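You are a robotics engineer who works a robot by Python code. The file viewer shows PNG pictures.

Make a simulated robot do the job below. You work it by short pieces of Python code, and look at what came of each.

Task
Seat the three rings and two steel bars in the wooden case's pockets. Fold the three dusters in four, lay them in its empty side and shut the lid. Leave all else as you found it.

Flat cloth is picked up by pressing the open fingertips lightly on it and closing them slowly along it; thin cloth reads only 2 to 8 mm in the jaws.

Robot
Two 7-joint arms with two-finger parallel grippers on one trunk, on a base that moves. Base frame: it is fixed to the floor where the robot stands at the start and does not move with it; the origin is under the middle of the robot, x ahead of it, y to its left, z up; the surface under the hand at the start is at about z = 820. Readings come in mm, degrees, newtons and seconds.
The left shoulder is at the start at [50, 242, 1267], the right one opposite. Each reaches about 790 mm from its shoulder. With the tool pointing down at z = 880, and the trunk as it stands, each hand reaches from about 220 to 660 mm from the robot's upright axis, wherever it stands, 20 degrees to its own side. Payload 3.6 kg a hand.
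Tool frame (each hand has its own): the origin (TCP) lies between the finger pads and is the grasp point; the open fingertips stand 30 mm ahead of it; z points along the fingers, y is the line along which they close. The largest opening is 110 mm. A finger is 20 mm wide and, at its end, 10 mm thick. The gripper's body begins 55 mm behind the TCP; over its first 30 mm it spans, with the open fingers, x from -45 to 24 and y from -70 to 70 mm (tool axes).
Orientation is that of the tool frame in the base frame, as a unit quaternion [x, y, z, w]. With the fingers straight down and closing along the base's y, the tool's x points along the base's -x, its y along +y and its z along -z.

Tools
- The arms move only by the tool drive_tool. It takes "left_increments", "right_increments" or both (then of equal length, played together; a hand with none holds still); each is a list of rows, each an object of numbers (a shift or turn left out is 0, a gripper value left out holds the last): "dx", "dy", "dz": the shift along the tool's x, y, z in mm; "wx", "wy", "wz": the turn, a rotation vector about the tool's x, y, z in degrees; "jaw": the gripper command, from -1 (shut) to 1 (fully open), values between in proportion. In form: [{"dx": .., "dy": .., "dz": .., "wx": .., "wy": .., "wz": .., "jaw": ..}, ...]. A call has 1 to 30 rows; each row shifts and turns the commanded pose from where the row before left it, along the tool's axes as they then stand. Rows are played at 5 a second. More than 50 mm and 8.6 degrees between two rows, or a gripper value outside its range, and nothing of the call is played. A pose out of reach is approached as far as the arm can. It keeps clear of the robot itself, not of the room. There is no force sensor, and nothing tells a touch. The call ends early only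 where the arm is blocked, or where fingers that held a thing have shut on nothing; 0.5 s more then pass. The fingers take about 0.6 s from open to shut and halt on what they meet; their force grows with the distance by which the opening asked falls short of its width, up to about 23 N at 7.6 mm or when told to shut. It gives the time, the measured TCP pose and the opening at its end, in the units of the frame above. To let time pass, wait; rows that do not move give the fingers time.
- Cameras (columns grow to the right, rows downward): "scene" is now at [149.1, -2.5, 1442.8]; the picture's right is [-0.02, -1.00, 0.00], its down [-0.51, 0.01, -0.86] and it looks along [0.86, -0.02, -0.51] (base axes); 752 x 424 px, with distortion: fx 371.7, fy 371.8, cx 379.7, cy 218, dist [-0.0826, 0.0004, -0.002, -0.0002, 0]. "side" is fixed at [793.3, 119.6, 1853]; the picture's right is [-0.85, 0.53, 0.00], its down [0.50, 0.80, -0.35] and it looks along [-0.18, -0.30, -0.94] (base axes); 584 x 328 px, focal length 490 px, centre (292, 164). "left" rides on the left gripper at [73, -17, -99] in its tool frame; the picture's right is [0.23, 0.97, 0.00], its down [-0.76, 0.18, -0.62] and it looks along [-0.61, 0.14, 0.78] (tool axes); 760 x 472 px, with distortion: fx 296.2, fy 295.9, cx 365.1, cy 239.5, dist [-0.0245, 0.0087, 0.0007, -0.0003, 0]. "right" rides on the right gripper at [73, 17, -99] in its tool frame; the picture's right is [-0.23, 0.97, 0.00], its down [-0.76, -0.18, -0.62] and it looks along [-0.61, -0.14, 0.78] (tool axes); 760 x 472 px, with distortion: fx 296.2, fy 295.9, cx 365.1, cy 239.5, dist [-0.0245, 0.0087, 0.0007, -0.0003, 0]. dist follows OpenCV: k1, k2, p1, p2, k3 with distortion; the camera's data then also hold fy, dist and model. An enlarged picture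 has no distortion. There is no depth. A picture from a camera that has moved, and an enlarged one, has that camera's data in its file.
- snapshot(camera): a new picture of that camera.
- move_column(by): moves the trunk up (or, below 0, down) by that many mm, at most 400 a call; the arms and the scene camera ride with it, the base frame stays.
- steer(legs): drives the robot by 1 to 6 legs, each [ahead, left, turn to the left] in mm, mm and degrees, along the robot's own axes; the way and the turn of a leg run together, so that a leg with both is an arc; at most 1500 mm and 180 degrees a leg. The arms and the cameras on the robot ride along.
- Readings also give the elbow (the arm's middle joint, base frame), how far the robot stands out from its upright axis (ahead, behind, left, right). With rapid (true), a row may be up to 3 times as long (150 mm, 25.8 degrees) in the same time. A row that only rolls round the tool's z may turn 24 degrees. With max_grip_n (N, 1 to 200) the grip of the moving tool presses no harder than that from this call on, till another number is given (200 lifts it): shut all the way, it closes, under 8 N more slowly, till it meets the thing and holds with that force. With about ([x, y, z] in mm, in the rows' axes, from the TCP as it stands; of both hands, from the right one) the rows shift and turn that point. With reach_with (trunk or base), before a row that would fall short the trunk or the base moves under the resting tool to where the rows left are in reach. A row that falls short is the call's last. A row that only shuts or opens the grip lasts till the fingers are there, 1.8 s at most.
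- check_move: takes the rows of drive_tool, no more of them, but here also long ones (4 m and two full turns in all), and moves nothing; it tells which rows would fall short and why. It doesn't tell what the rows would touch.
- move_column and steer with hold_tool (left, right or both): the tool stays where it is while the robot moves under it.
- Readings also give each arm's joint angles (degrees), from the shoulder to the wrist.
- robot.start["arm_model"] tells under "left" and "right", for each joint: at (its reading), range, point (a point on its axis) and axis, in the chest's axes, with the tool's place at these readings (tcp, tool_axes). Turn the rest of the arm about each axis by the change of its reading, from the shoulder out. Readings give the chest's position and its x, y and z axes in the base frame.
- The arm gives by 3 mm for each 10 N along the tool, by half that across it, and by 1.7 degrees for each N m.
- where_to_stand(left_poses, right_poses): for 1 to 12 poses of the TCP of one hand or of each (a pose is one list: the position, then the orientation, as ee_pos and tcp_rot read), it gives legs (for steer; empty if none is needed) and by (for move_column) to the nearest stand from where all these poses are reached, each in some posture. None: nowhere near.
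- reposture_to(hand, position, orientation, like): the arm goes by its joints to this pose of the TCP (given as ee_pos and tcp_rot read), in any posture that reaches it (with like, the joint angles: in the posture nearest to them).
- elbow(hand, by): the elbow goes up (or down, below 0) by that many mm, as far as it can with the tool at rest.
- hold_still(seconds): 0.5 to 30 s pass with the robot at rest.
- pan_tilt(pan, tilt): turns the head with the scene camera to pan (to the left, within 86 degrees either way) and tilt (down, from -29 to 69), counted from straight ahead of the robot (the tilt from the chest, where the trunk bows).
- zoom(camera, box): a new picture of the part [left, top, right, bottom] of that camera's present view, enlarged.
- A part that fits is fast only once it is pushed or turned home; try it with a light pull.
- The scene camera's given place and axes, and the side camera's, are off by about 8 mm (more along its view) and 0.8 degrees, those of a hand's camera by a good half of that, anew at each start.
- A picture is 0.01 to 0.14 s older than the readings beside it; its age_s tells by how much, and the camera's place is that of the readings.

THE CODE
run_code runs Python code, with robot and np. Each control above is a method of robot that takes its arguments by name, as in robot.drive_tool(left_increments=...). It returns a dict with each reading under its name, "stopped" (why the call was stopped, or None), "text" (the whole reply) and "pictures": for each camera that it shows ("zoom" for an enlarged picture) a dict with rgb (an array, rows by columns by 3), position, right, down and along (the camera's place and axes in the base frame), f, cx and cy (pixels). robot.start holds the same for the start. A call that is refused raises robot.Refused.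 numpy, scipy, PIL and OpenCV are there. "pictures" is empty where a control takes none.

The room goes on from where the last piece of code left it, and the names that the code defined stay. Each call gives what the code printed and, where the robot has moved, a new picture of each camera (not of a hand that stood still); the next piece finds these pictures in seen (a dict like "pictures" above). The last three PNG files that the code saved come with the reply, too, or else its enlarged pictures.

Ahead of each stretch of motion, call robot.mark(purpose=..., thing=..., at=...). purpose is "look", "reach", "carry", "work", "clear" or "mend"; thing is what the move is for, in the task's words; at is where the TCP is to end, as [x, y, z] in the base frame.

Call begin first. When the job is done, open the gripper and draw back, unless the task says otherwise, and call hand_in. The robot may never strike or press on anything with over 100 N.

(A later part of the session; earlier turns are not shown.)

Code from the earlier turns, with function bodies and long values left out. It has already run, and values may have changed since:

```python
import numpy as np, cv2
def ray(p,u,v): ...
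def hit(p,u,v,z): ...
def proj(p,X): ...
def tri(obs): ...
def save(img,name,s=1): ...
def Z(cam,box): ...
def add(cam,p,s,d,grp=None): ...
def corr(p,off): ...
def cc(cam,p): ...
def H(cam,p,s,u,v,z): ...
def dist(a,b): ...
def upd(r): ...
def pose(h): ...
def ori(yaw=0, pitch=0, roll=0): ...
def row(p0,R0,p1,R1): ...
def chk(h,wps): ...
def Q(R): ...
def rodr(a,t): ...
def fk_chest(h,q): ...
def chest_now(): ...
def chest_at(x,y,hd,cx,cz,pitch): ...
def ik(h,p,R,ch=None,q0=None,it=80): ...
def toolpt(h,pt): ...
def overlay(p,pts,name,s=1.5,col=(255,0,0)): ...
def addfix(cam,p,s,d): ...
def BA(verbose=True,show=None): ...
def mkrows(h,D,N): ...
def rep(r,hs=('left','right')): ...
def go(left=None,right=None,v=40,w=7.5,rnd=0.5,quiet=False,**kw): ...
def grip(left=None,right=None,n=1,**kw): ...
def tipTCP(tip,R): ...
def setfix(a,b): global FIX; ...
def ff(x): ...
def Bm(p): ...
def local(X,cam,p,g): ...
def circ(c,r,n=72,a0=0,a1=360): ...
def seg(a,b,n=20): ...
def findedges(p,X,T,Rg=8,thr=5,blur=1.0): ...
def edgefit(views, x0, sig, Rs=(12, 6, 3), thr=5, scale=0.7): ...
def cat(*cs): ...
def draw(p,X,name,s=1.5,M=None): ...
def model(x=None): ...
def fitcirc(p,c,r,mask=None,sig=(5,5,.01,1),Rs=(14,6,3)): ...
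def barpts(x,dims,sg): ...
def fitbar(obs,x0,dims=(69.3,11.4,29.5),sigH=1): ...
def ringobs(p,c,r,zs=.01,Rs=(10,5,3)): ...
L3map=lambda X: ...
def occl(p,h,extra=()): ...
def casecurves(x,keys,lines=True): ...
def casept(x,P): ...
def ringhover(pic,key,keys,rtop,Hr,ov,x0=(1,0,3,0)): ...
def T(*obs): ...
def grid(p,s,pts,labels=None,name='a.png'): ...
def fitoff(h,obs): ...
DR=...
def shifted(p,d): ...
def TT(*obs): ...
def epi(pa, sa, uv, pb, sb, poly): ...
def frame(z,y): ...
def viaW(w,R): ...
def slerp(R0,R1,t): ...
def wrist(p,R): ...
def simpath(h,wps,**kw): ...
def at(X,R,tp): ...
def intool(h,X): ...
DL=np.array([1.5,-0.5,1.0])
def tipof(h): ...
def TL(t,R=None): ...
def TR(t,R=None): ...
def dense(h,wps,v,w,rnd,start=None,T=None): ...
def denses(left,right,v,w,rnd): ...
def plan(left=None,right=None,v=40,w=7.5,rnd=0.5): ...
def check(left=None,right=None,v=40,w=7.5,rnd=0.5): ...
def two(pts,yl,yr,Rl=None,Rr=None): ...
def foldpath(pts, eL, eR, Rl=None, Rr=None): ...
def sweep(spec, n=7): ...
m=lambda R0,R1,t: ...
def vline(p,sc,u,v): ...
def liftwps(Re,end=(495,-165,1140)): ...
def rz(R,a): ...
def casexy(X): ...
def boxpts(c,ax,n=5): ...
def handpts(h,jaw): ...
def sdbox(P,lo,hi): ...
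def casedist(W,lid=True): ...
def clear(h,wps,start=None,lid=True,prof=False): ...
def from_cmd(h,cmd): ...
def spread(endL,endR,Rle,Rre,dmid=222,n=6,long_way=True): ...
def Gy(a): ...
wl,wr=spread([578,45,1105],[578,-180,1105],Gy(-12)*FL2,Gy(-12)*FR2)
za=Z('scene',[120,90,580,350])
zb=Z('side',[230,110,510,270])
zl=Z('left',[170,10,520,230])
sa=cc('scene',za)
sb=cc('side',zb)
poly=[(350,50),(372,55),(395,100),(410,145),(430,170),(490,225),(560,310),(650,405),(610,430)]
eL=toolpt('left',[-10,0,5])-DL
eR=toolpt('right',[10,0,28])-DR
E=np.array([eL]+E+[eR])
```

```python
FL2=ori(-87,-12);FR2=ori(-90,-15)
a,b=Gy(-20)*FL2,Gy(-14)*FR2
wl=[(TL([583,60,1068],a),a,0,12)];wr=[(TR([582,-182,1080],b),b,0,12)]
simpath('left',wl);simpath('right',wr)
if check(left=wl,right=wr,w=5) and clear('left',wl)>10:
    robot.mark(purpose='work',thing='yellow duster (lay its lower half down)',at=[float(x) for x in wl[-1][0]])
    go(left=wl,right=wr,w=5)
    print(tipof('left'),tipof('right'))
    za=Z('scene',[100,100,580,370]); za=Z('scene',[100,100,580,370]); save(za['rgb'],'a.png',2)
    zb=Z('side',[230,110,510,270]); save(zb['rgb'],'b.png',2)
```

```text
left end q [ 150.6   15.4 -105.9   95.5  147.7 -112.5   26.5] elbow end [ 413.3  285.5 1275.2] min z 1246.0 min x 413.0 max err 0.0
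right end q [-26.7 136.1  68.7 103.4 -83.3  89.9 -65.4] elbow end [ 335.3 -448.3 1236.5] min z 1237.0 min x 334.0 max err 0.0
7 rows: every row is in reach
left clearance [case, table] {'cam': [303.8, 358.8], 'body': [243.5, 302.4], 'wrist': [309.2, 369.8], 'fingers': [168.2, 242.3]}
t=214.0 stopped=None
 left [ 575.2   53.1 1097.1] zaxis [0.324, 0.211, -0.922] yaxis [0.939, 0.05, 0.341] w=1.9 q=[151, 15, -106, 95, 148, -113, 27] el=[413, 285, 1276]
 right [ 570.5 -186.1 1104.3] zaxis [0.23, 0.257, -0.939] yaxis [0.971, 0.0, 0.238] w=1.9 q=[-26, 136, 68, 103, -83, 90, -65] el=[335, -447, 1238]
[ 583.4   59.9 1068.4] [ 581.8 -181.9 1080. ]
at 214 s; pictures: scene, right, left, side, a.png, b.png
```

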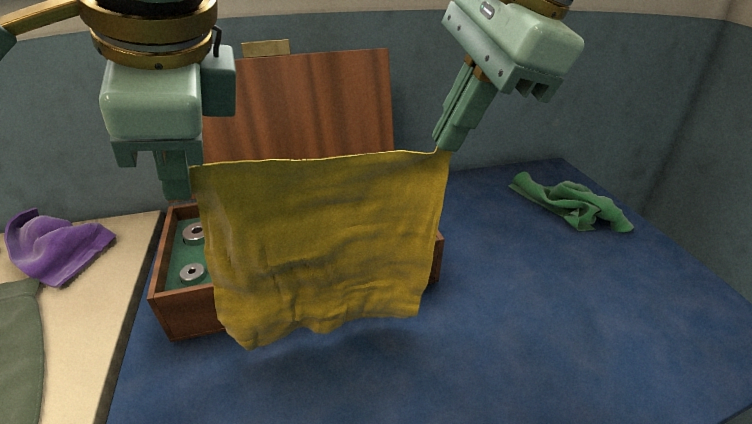

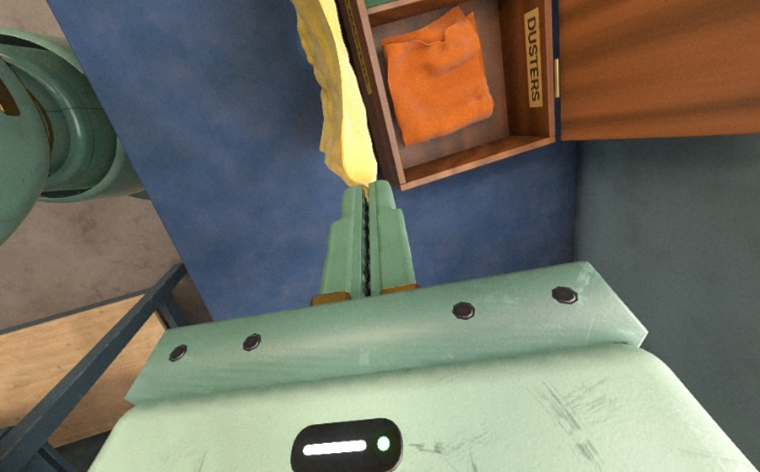

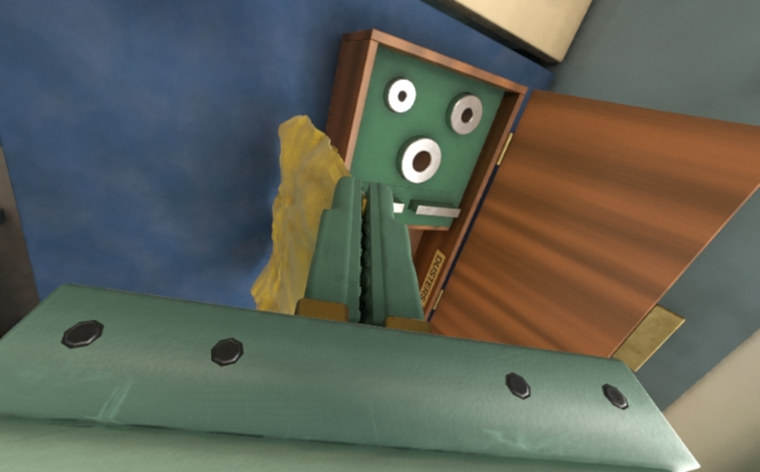

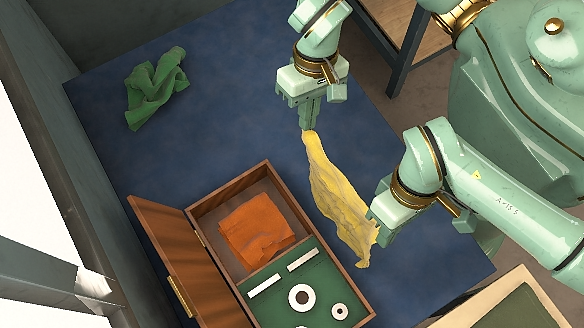

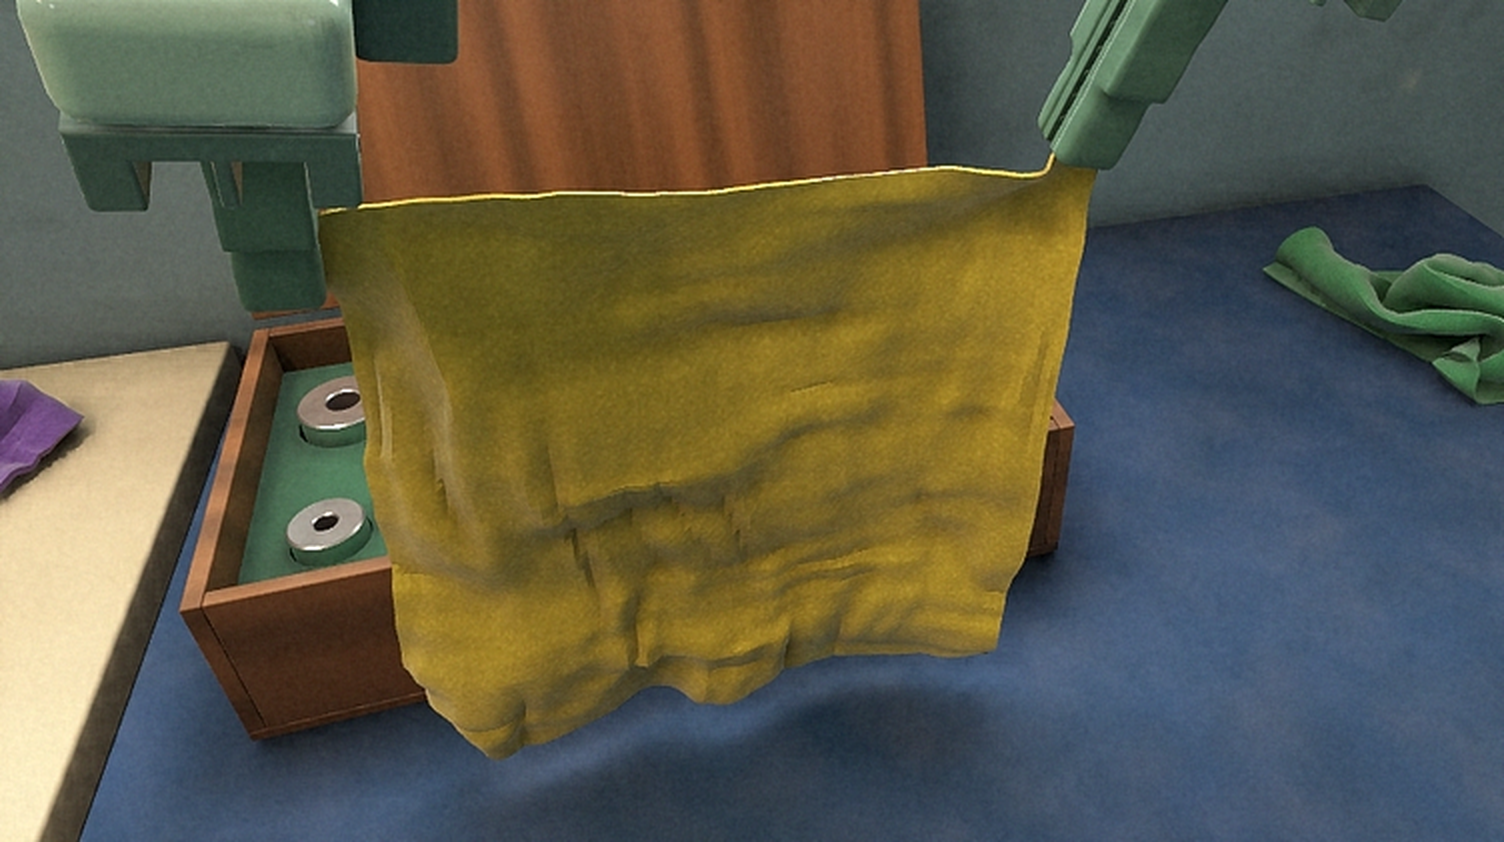

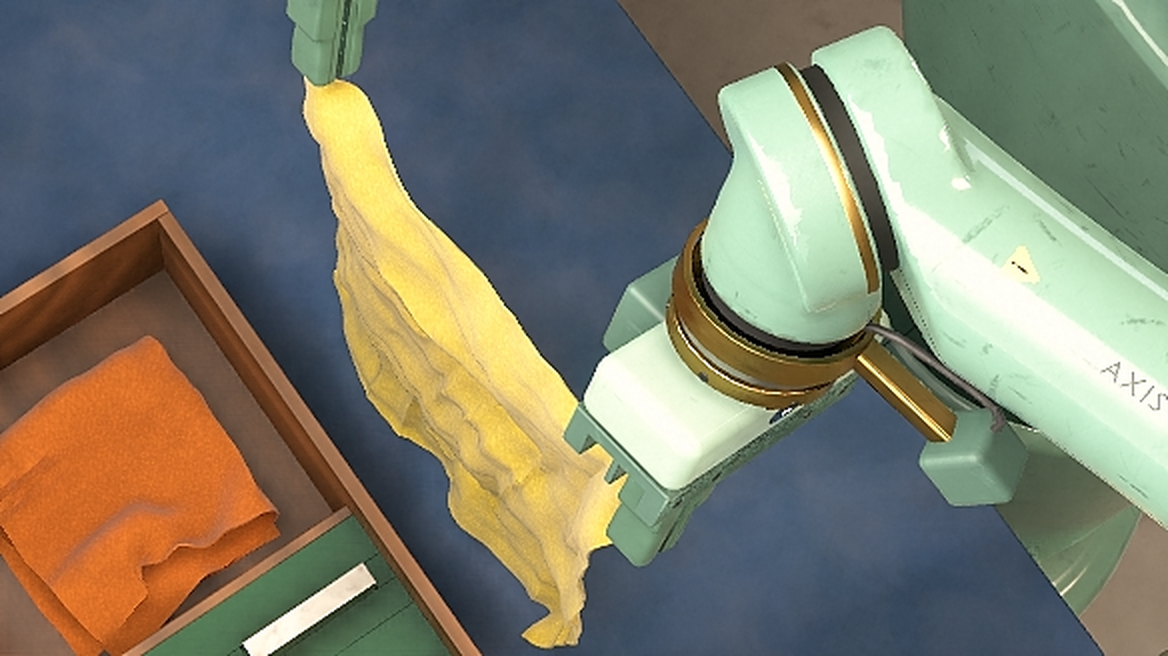

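```python
def two2(pts,yl,yr,dzl=-10):
    wl=[];wr=[]
    for x,z,gl,gr in pts:
        a,b=Gy(gl)*FL2,Gy(gr)*FR2
        wl.append((TL([x,yl,z+dzl],a),a,0));wr.append((TR([x,yr,z],b),b,0))
    return wl,wr
wl,wr=two2([(566,1058,-20,-14),(510,1042,-18,-10),(413,950,-2,2)],61,-182)
simpath('left',wl);simpath('right',wr)
if check(left=wl,right=wr,v=16) and clear('left',wl)>10:
    robot.mark(purpose='work',thing='yellow duster (lay its lower half down)',at=[float(x) for x in wl[-1][0]])
    go(left=wl,right=wr,v=16)
    print(tipof('left'),tipof('right'))
    zb=Z('side',[250,110,510,280]); save(zb['rgb'],'b.png',2)
```

```text
left end q [ 145.    15.9 -105.3  125.4  150.4  -95.2   41.8] elbow end [ 432.2  286.8 1252.6] min z 1253.0 min x 404.0 max err 0.0
right end q [-30.5 122.   64.9 139.4 -82.2  81.4 -42. ] elbow end [ 305.2 -501.7 1184.4] min z 1184.0 min x 305.0 max err 0.0
16 rows: every row is in reach
left clearance [case, table] {'cam': [284.4, 251.3], 'body': [201.5, 191.3], 'wrist': [258.3, 257.5], 'fingers': [158.5, 117.1]}
t=217.9 stopped=None
 left [413.8  53.8 970.4] zaxis [0.029, 0.205, -0.978] yaxis [0.998, 0.053, 0.041] w=1.9 q=[146, 16, -105, 126, 150, -95, 42] el=[431, 287, 1254]
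 right [ 410.1 -186.2  973.6] zaxis [-0.03, 0.261, -0.965] yaxis [1.0, 0.001, -0.031] w=1.9 q=[-30, 122, 65, 140, -82, 81, -42] el=[305, -502, 1184]
[413.2  60.4 940. ] [ 413.6 -181.9  948.5]
at 218 s; pictures: scene, right, left, side, b.png
```

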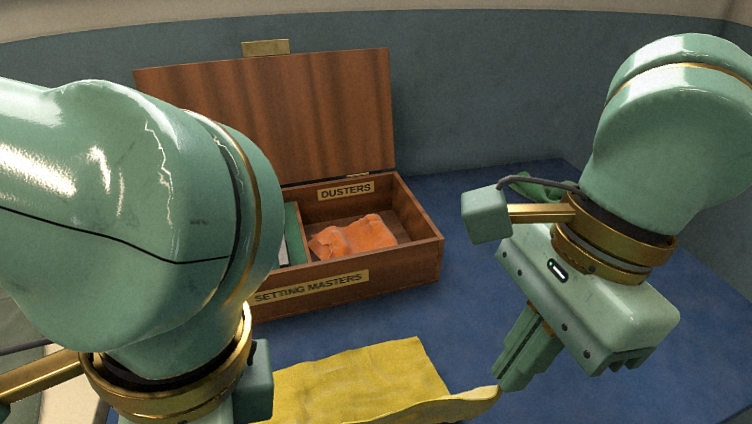

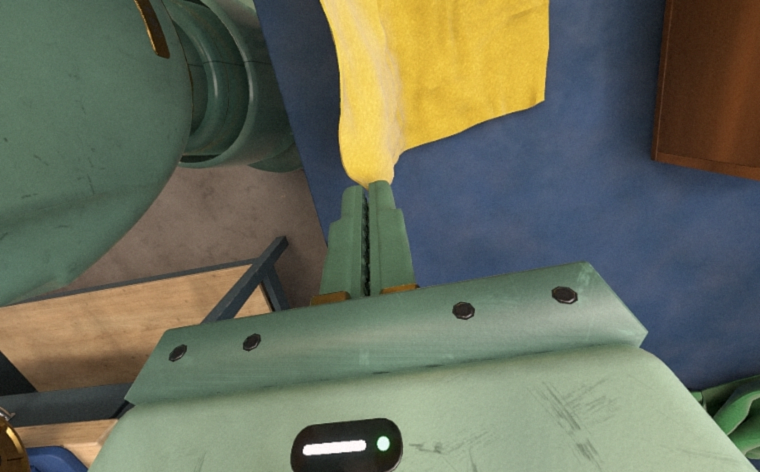

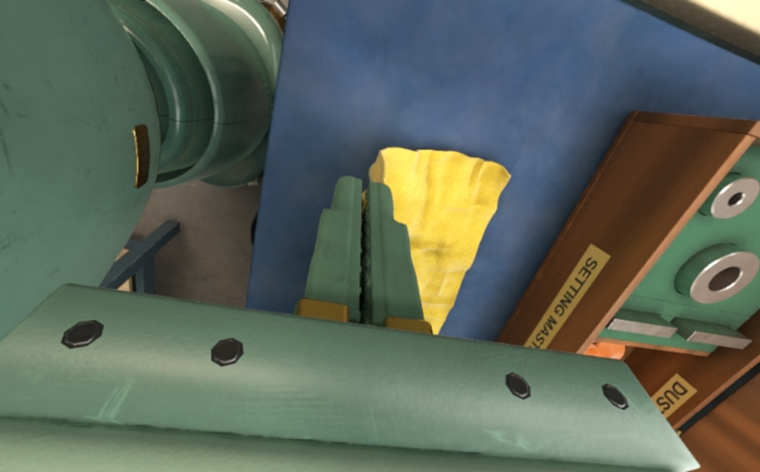

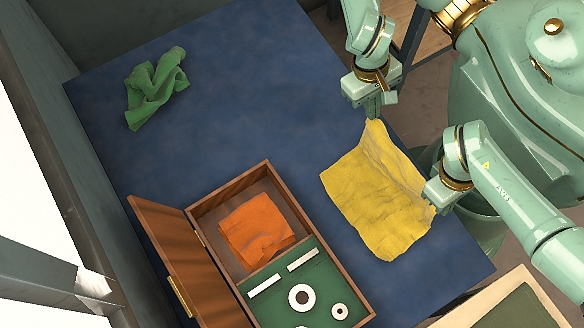

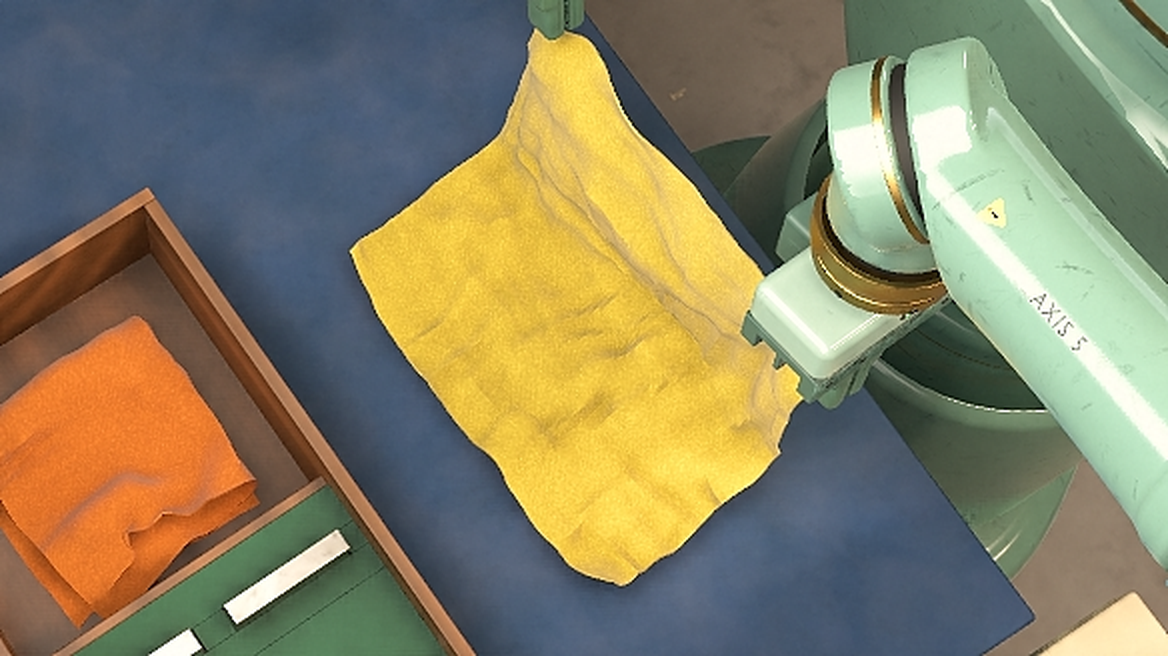

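```python
zl=Z('left',[380,125,550,232]); save(zl['rgb'],'a.png',2)
zb2=Z('side',[350,222,440,272]); save(zb2['rgb'],'b.png',2)
zr=Z('right',[280,20,600,220]); save(zr['rgb'],'c.png',2)
for uv in [(351,250),(400,350),(495,460),(540,535),(565,562),(625,586),(675,552),(780,452),(500,135)]:
    print(uv,H('side',zb,2,*uv,824))
```

```text
(351, 250) [ 549.8 -160.7  824. ]
(400, 350) [559.2 -94.8 824. ]
(495, 460) [549.5 -13.1 824. ]
(540, 535) [552.4  34.8 824. ]
(565, 562) [549.3  54.3 824. ]
(625, 586) [529.   82.4 824. ]
(675, 552) [494.7  81.9 824. ]
(780, 452) [411.1  67.7 824. ]
(500, 135) [ 434.4 -174.7  824. ]
at 218 s; pictures: a.png, b.png, c.png
```

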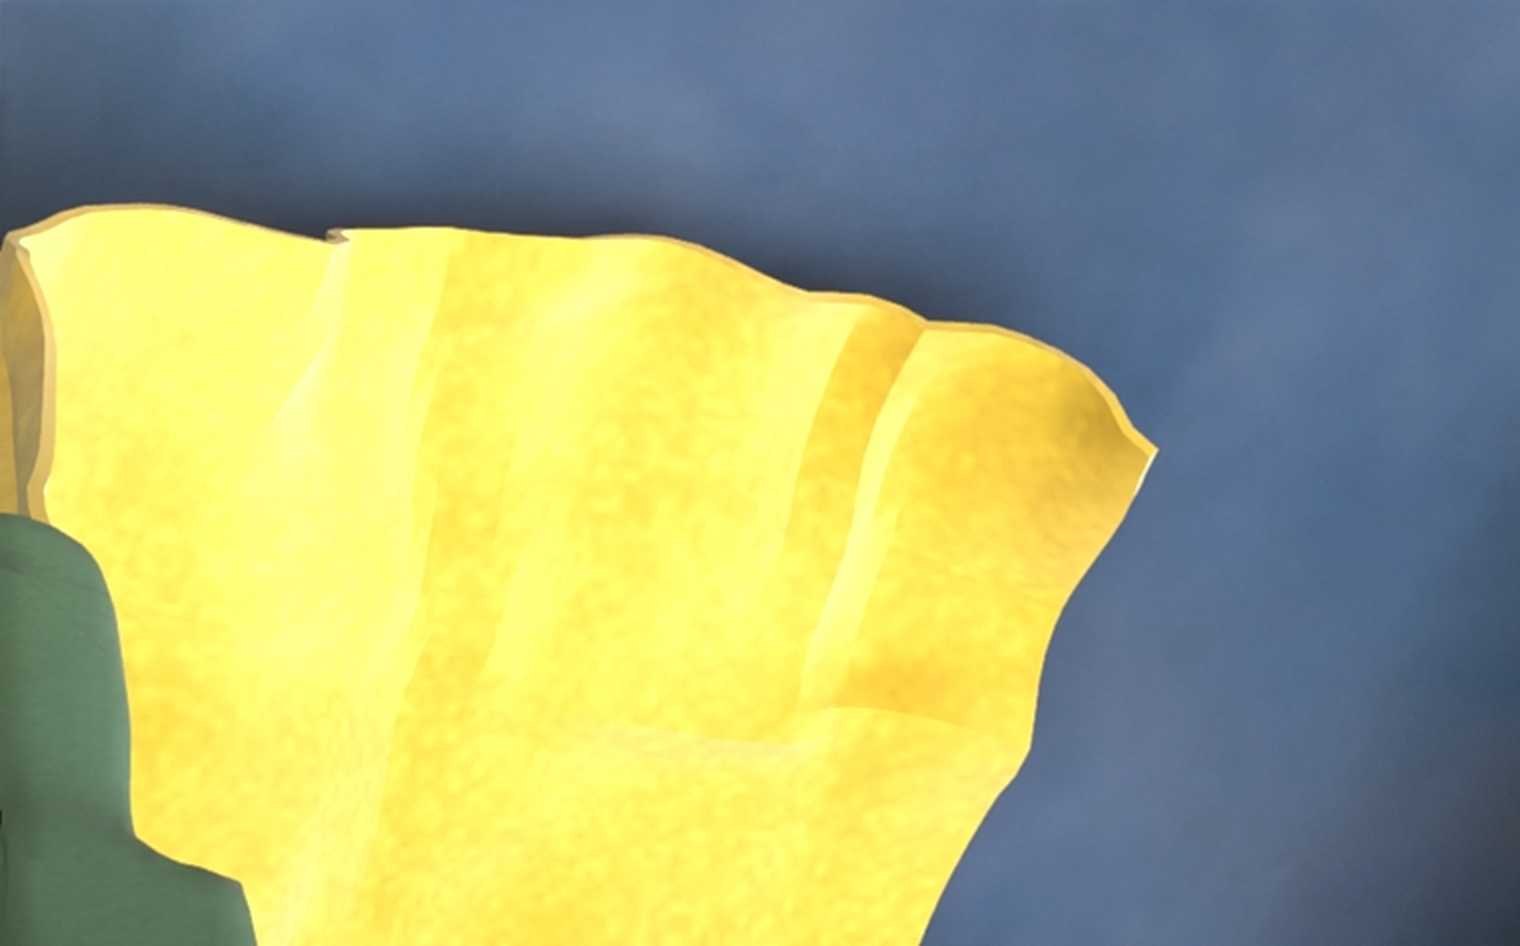

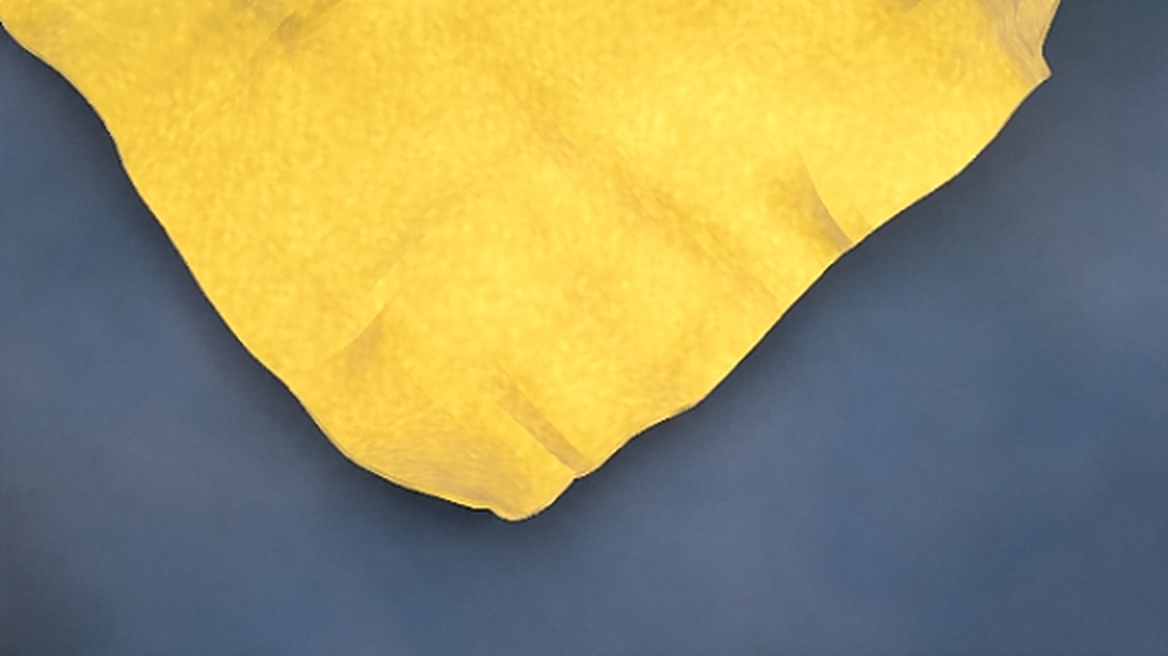

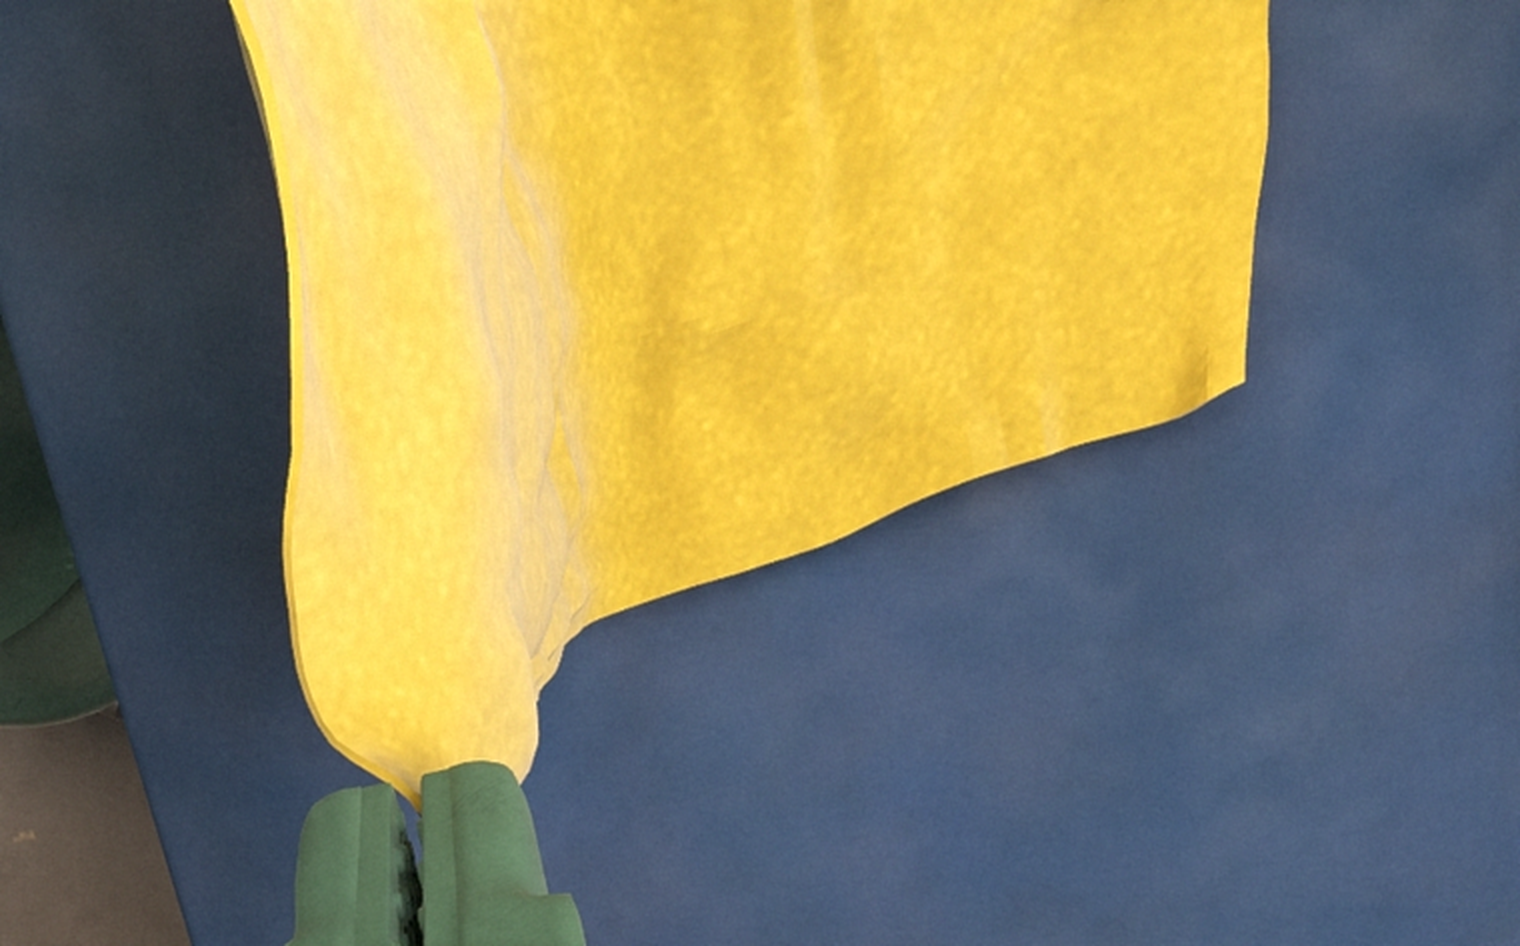

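```python
print(TT((shifted(cc('left',zl),-DL),2,1157,450),(cc('side',zb2),2,492,511)))
print(TT((shifted(cc('right',zr),-DR),2,1246,382),(cc('side',zb),2,351,250)))
FL2=ori(-89,-10);FR2=ori(-89,-15)
wl,wr=foldpath([(.42,97,3),(.78,53,7),(.97,19,9),(1,0,9)],[535,85,832],[545,-155,831],FL2,FR2)
wl=[w_+(0,) for w_ in wl];wr=[w_+(0,) for w_ in wr]
simpath('left',wl);simpath('right',wr)
c1,c2=clear('left',wl),clear('right',wr)
if check(left=wl,right=wr,v=15) and min(c1,c2)>10:
    robot.mark(purpose='work',thing='yellow duster (first fold)',at=[float(x) for x in wl[-1][0]])
    go(left=wl,right=wr,v=15)
    print(tipof('left'),tipof('right'))
    za=Z('scene',[150,280,480,424]); save(za['rgb'],'a.png',2)
```

```text
(array([539.4,  78.6, 850.2]), [0.9, 0.9])
(array([ 551.6, -160.3,  830.4]), [1.4, 1.4])
left end q [ 121.5   20.1 -112.3  100.5  139.5  -99.9   17.1] elbow end [ 484.4  308.4 1134. ] min z 1134.0 min x 431.0 max err 0.0
right end q [-54.4 141.8  59.2 106.3 -81.8  71.8 -57.4] elbow end [ 414.7 -427.8 1137. ] min z 1137.0 min x 305.0 max err 0.0
left clearance [case, table] {'cam': [97.5, 143.2], 'body': [28.0, 81.0], 'wrist': [73.9, 147.7], 'fingers': [69.2, 8.2]}
right clearance [case, table] {'cam': [65.2, 139.1], 'body': [26.4, 75.3], 'wrist': [69.5, 140.8], 'fingers': [67.7, 6.4]}
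15 rows: every row is in reach
t=221.3 stopped=None
 left [540.9  79.3 861.4] zaxis [-0.159, 0.178, -0.971] yaxis [0.987, 0.019, -0.158] w=1.9 q=[122, 20, -112, 100, 140, -100, 17] el=[485, 308, 1134]
 right [ 545.4 -158.9  856. ] zaxis [-0.155, 0.264, -0.952] yaxis [0.988, 0.02, -0.155] w=1.9 q=[-54, 142, 60, 106, -82, 72, -58] el=[414, -429, 1137]
[534.6  85.1 831.3] [ 545.2 -154.5  831.3]
at 221 s; pictures: scene, right, left, side, a.png
```

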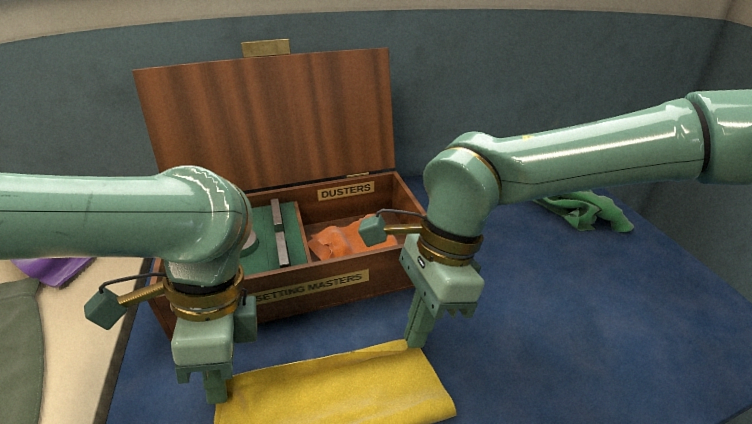

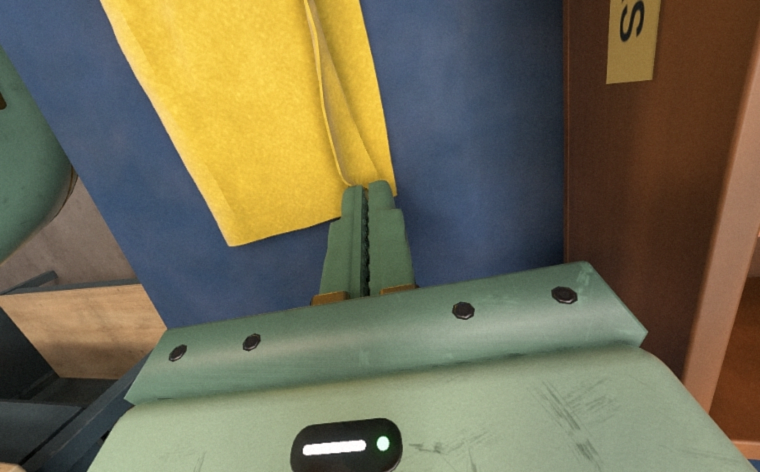

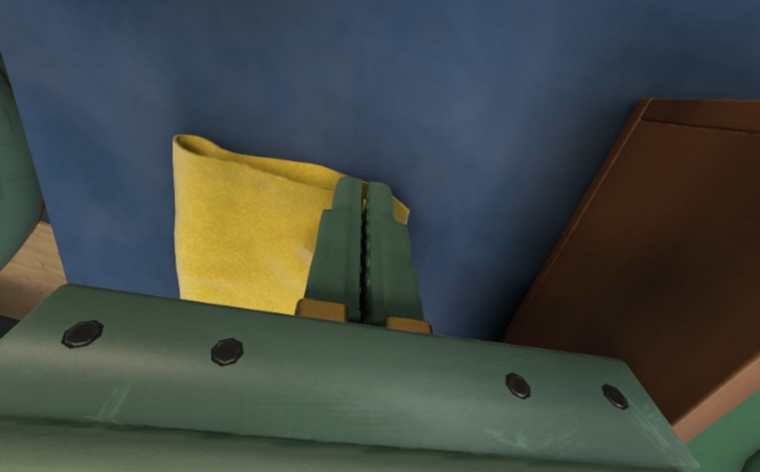

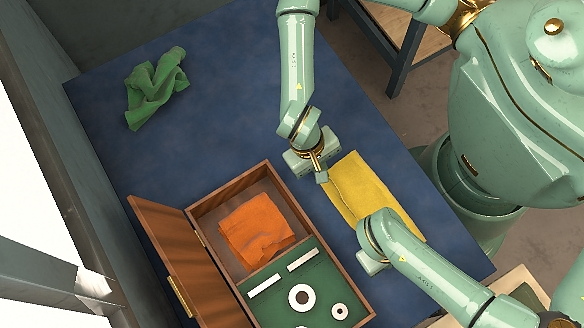

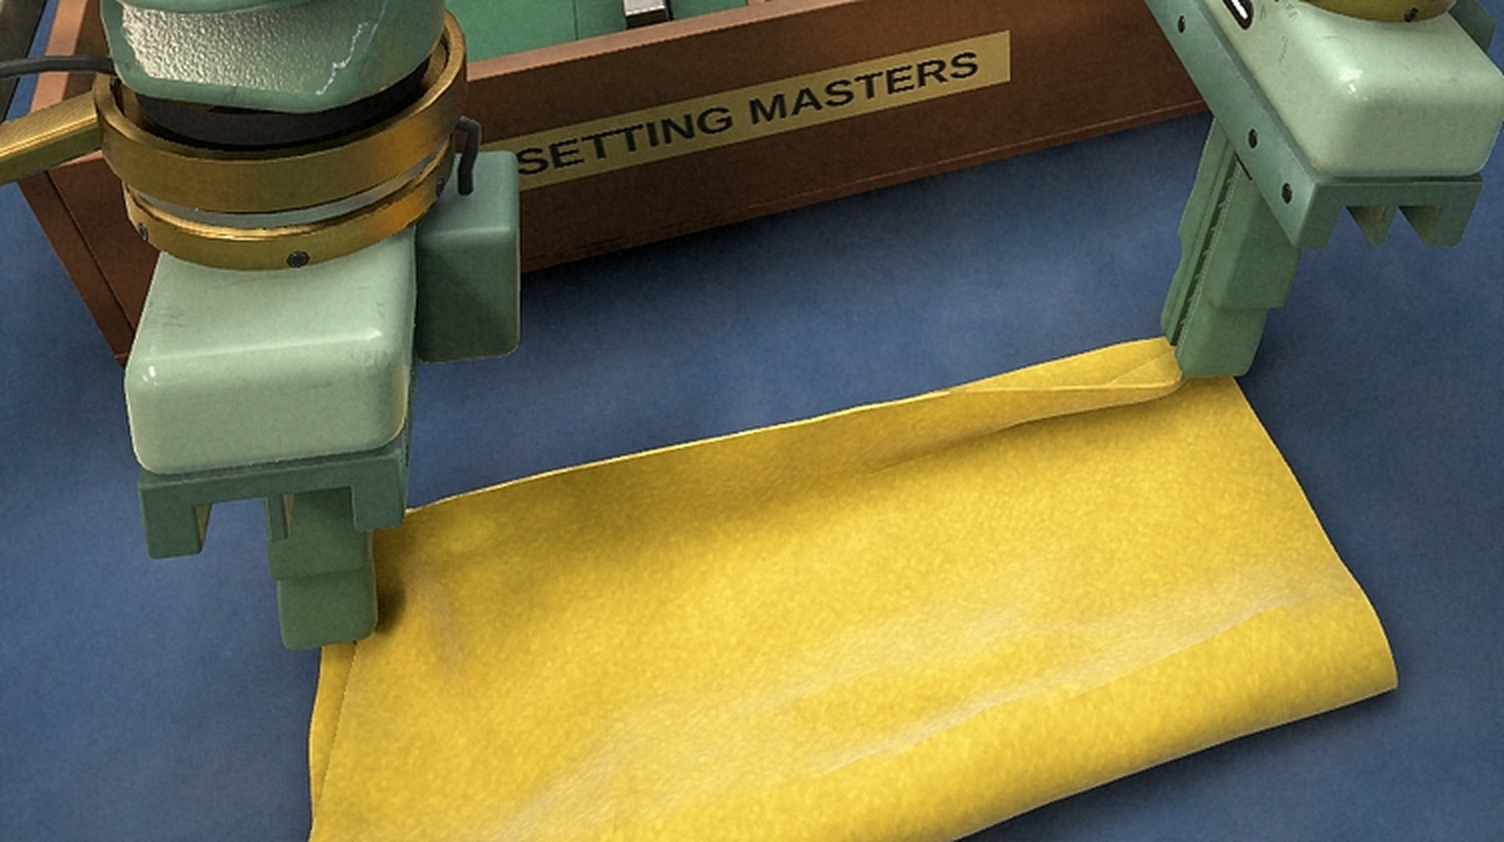

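```python
tl,tr=tipof('left'),tipof('right');Rl0=pose('left')[1];Rr0=pose('right')[1]
EL=ori(-1,0,-4);ER=ori(1,0,4)
wl=[(TL(tl+[7,0,2],Rl0),Rl0,24,6),(TL(tl+[12,3,42],Rl0),Rl0,28,18),(TL([505,84,892],slerp(Rl0,EL,.7)),slerp(Rl0,EL,.7),36),(TL([490,74,880],EL),EL,38)]
wr=[(TR(tr+[7,0,2],Rr0),Rr0,24,6),(TR(tr+[12,-3,42],Rr0),Rr0,28,18),(TR([508,-165,892],slerp(Rr0,ER,.7)),slerp(Rr0,ER,.7),36),(TR([494,-160,880],ER),ER,38)]
simpath('left',wl);simpath('right',wr)
c1,c2=clear('left',wl),clear('right',wr)
if check(left=wl,right=wr,w=8) and min(c1,c2)>8:
    robot.mark(purpose='reach',thing='yellow duster (ends of the folded strip)',at=[float(x) for x in wl[-1][0]])
    go(left=wl,right=wr,w=8)
    za=Z('scene',[150,280,480,424]); save(za['rgb'],'a.png',2)
    zl=Z('left',[200,30,520,230]); save(zl['rgb'],'b.png',2)
    zr=Z('right',[220,30,540,230]); save(zr['rgb'],'c.png',2)
```

```text
left end q [ 146.6   23.6 -127.1  122.5  134.   -63.2   96.5] elbow end [ 426.2  332.4 1242.7] min z 1134.0 min x 426.0 max err 0.0
right end q [ -42.   141.6   60.   125.   -94.4   77.4 -128.3] elbow end [ 392.3 -427.8 1189.2] min z 1136.0 min x 392.0 max err 0.0
left clearance [case, table] {'cam': [95.2, 142.8], 'body': [22.8, 80.0], 'wrist': [72.7, 146.6], 'fingers': [50.3, 7.4]}
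right clearance [case, table] {'cam': [65.2, 139.8], 'body': [20.9, 75.3], 'wrist': [68.8, 140.8], 'fingers': [48.7, 6.6]}
18 rows: every row is in reach
t=225.3 stopped=None
 left [491.8  76.3 911.4] zaxis [0.001, -0.074, -0.997] yaxis [0.014, 0.997, -0.074] w=37.4 q=[145, 25, -125, 123, 133, -66, 98] el=[429, 340, 1234]
 right [ 489.3 -158.6  905.8] zaxis [0.001, 0.068, -0.998] yaxis [-0.022, 0.997, 0.068] w=38.1 q=[-41, 142, 60, 125, -94, 77, -128] el=[392, -427, 1190]
at 225 s; pictures: scene, right, left, side, a.png, b.png, c.png
```

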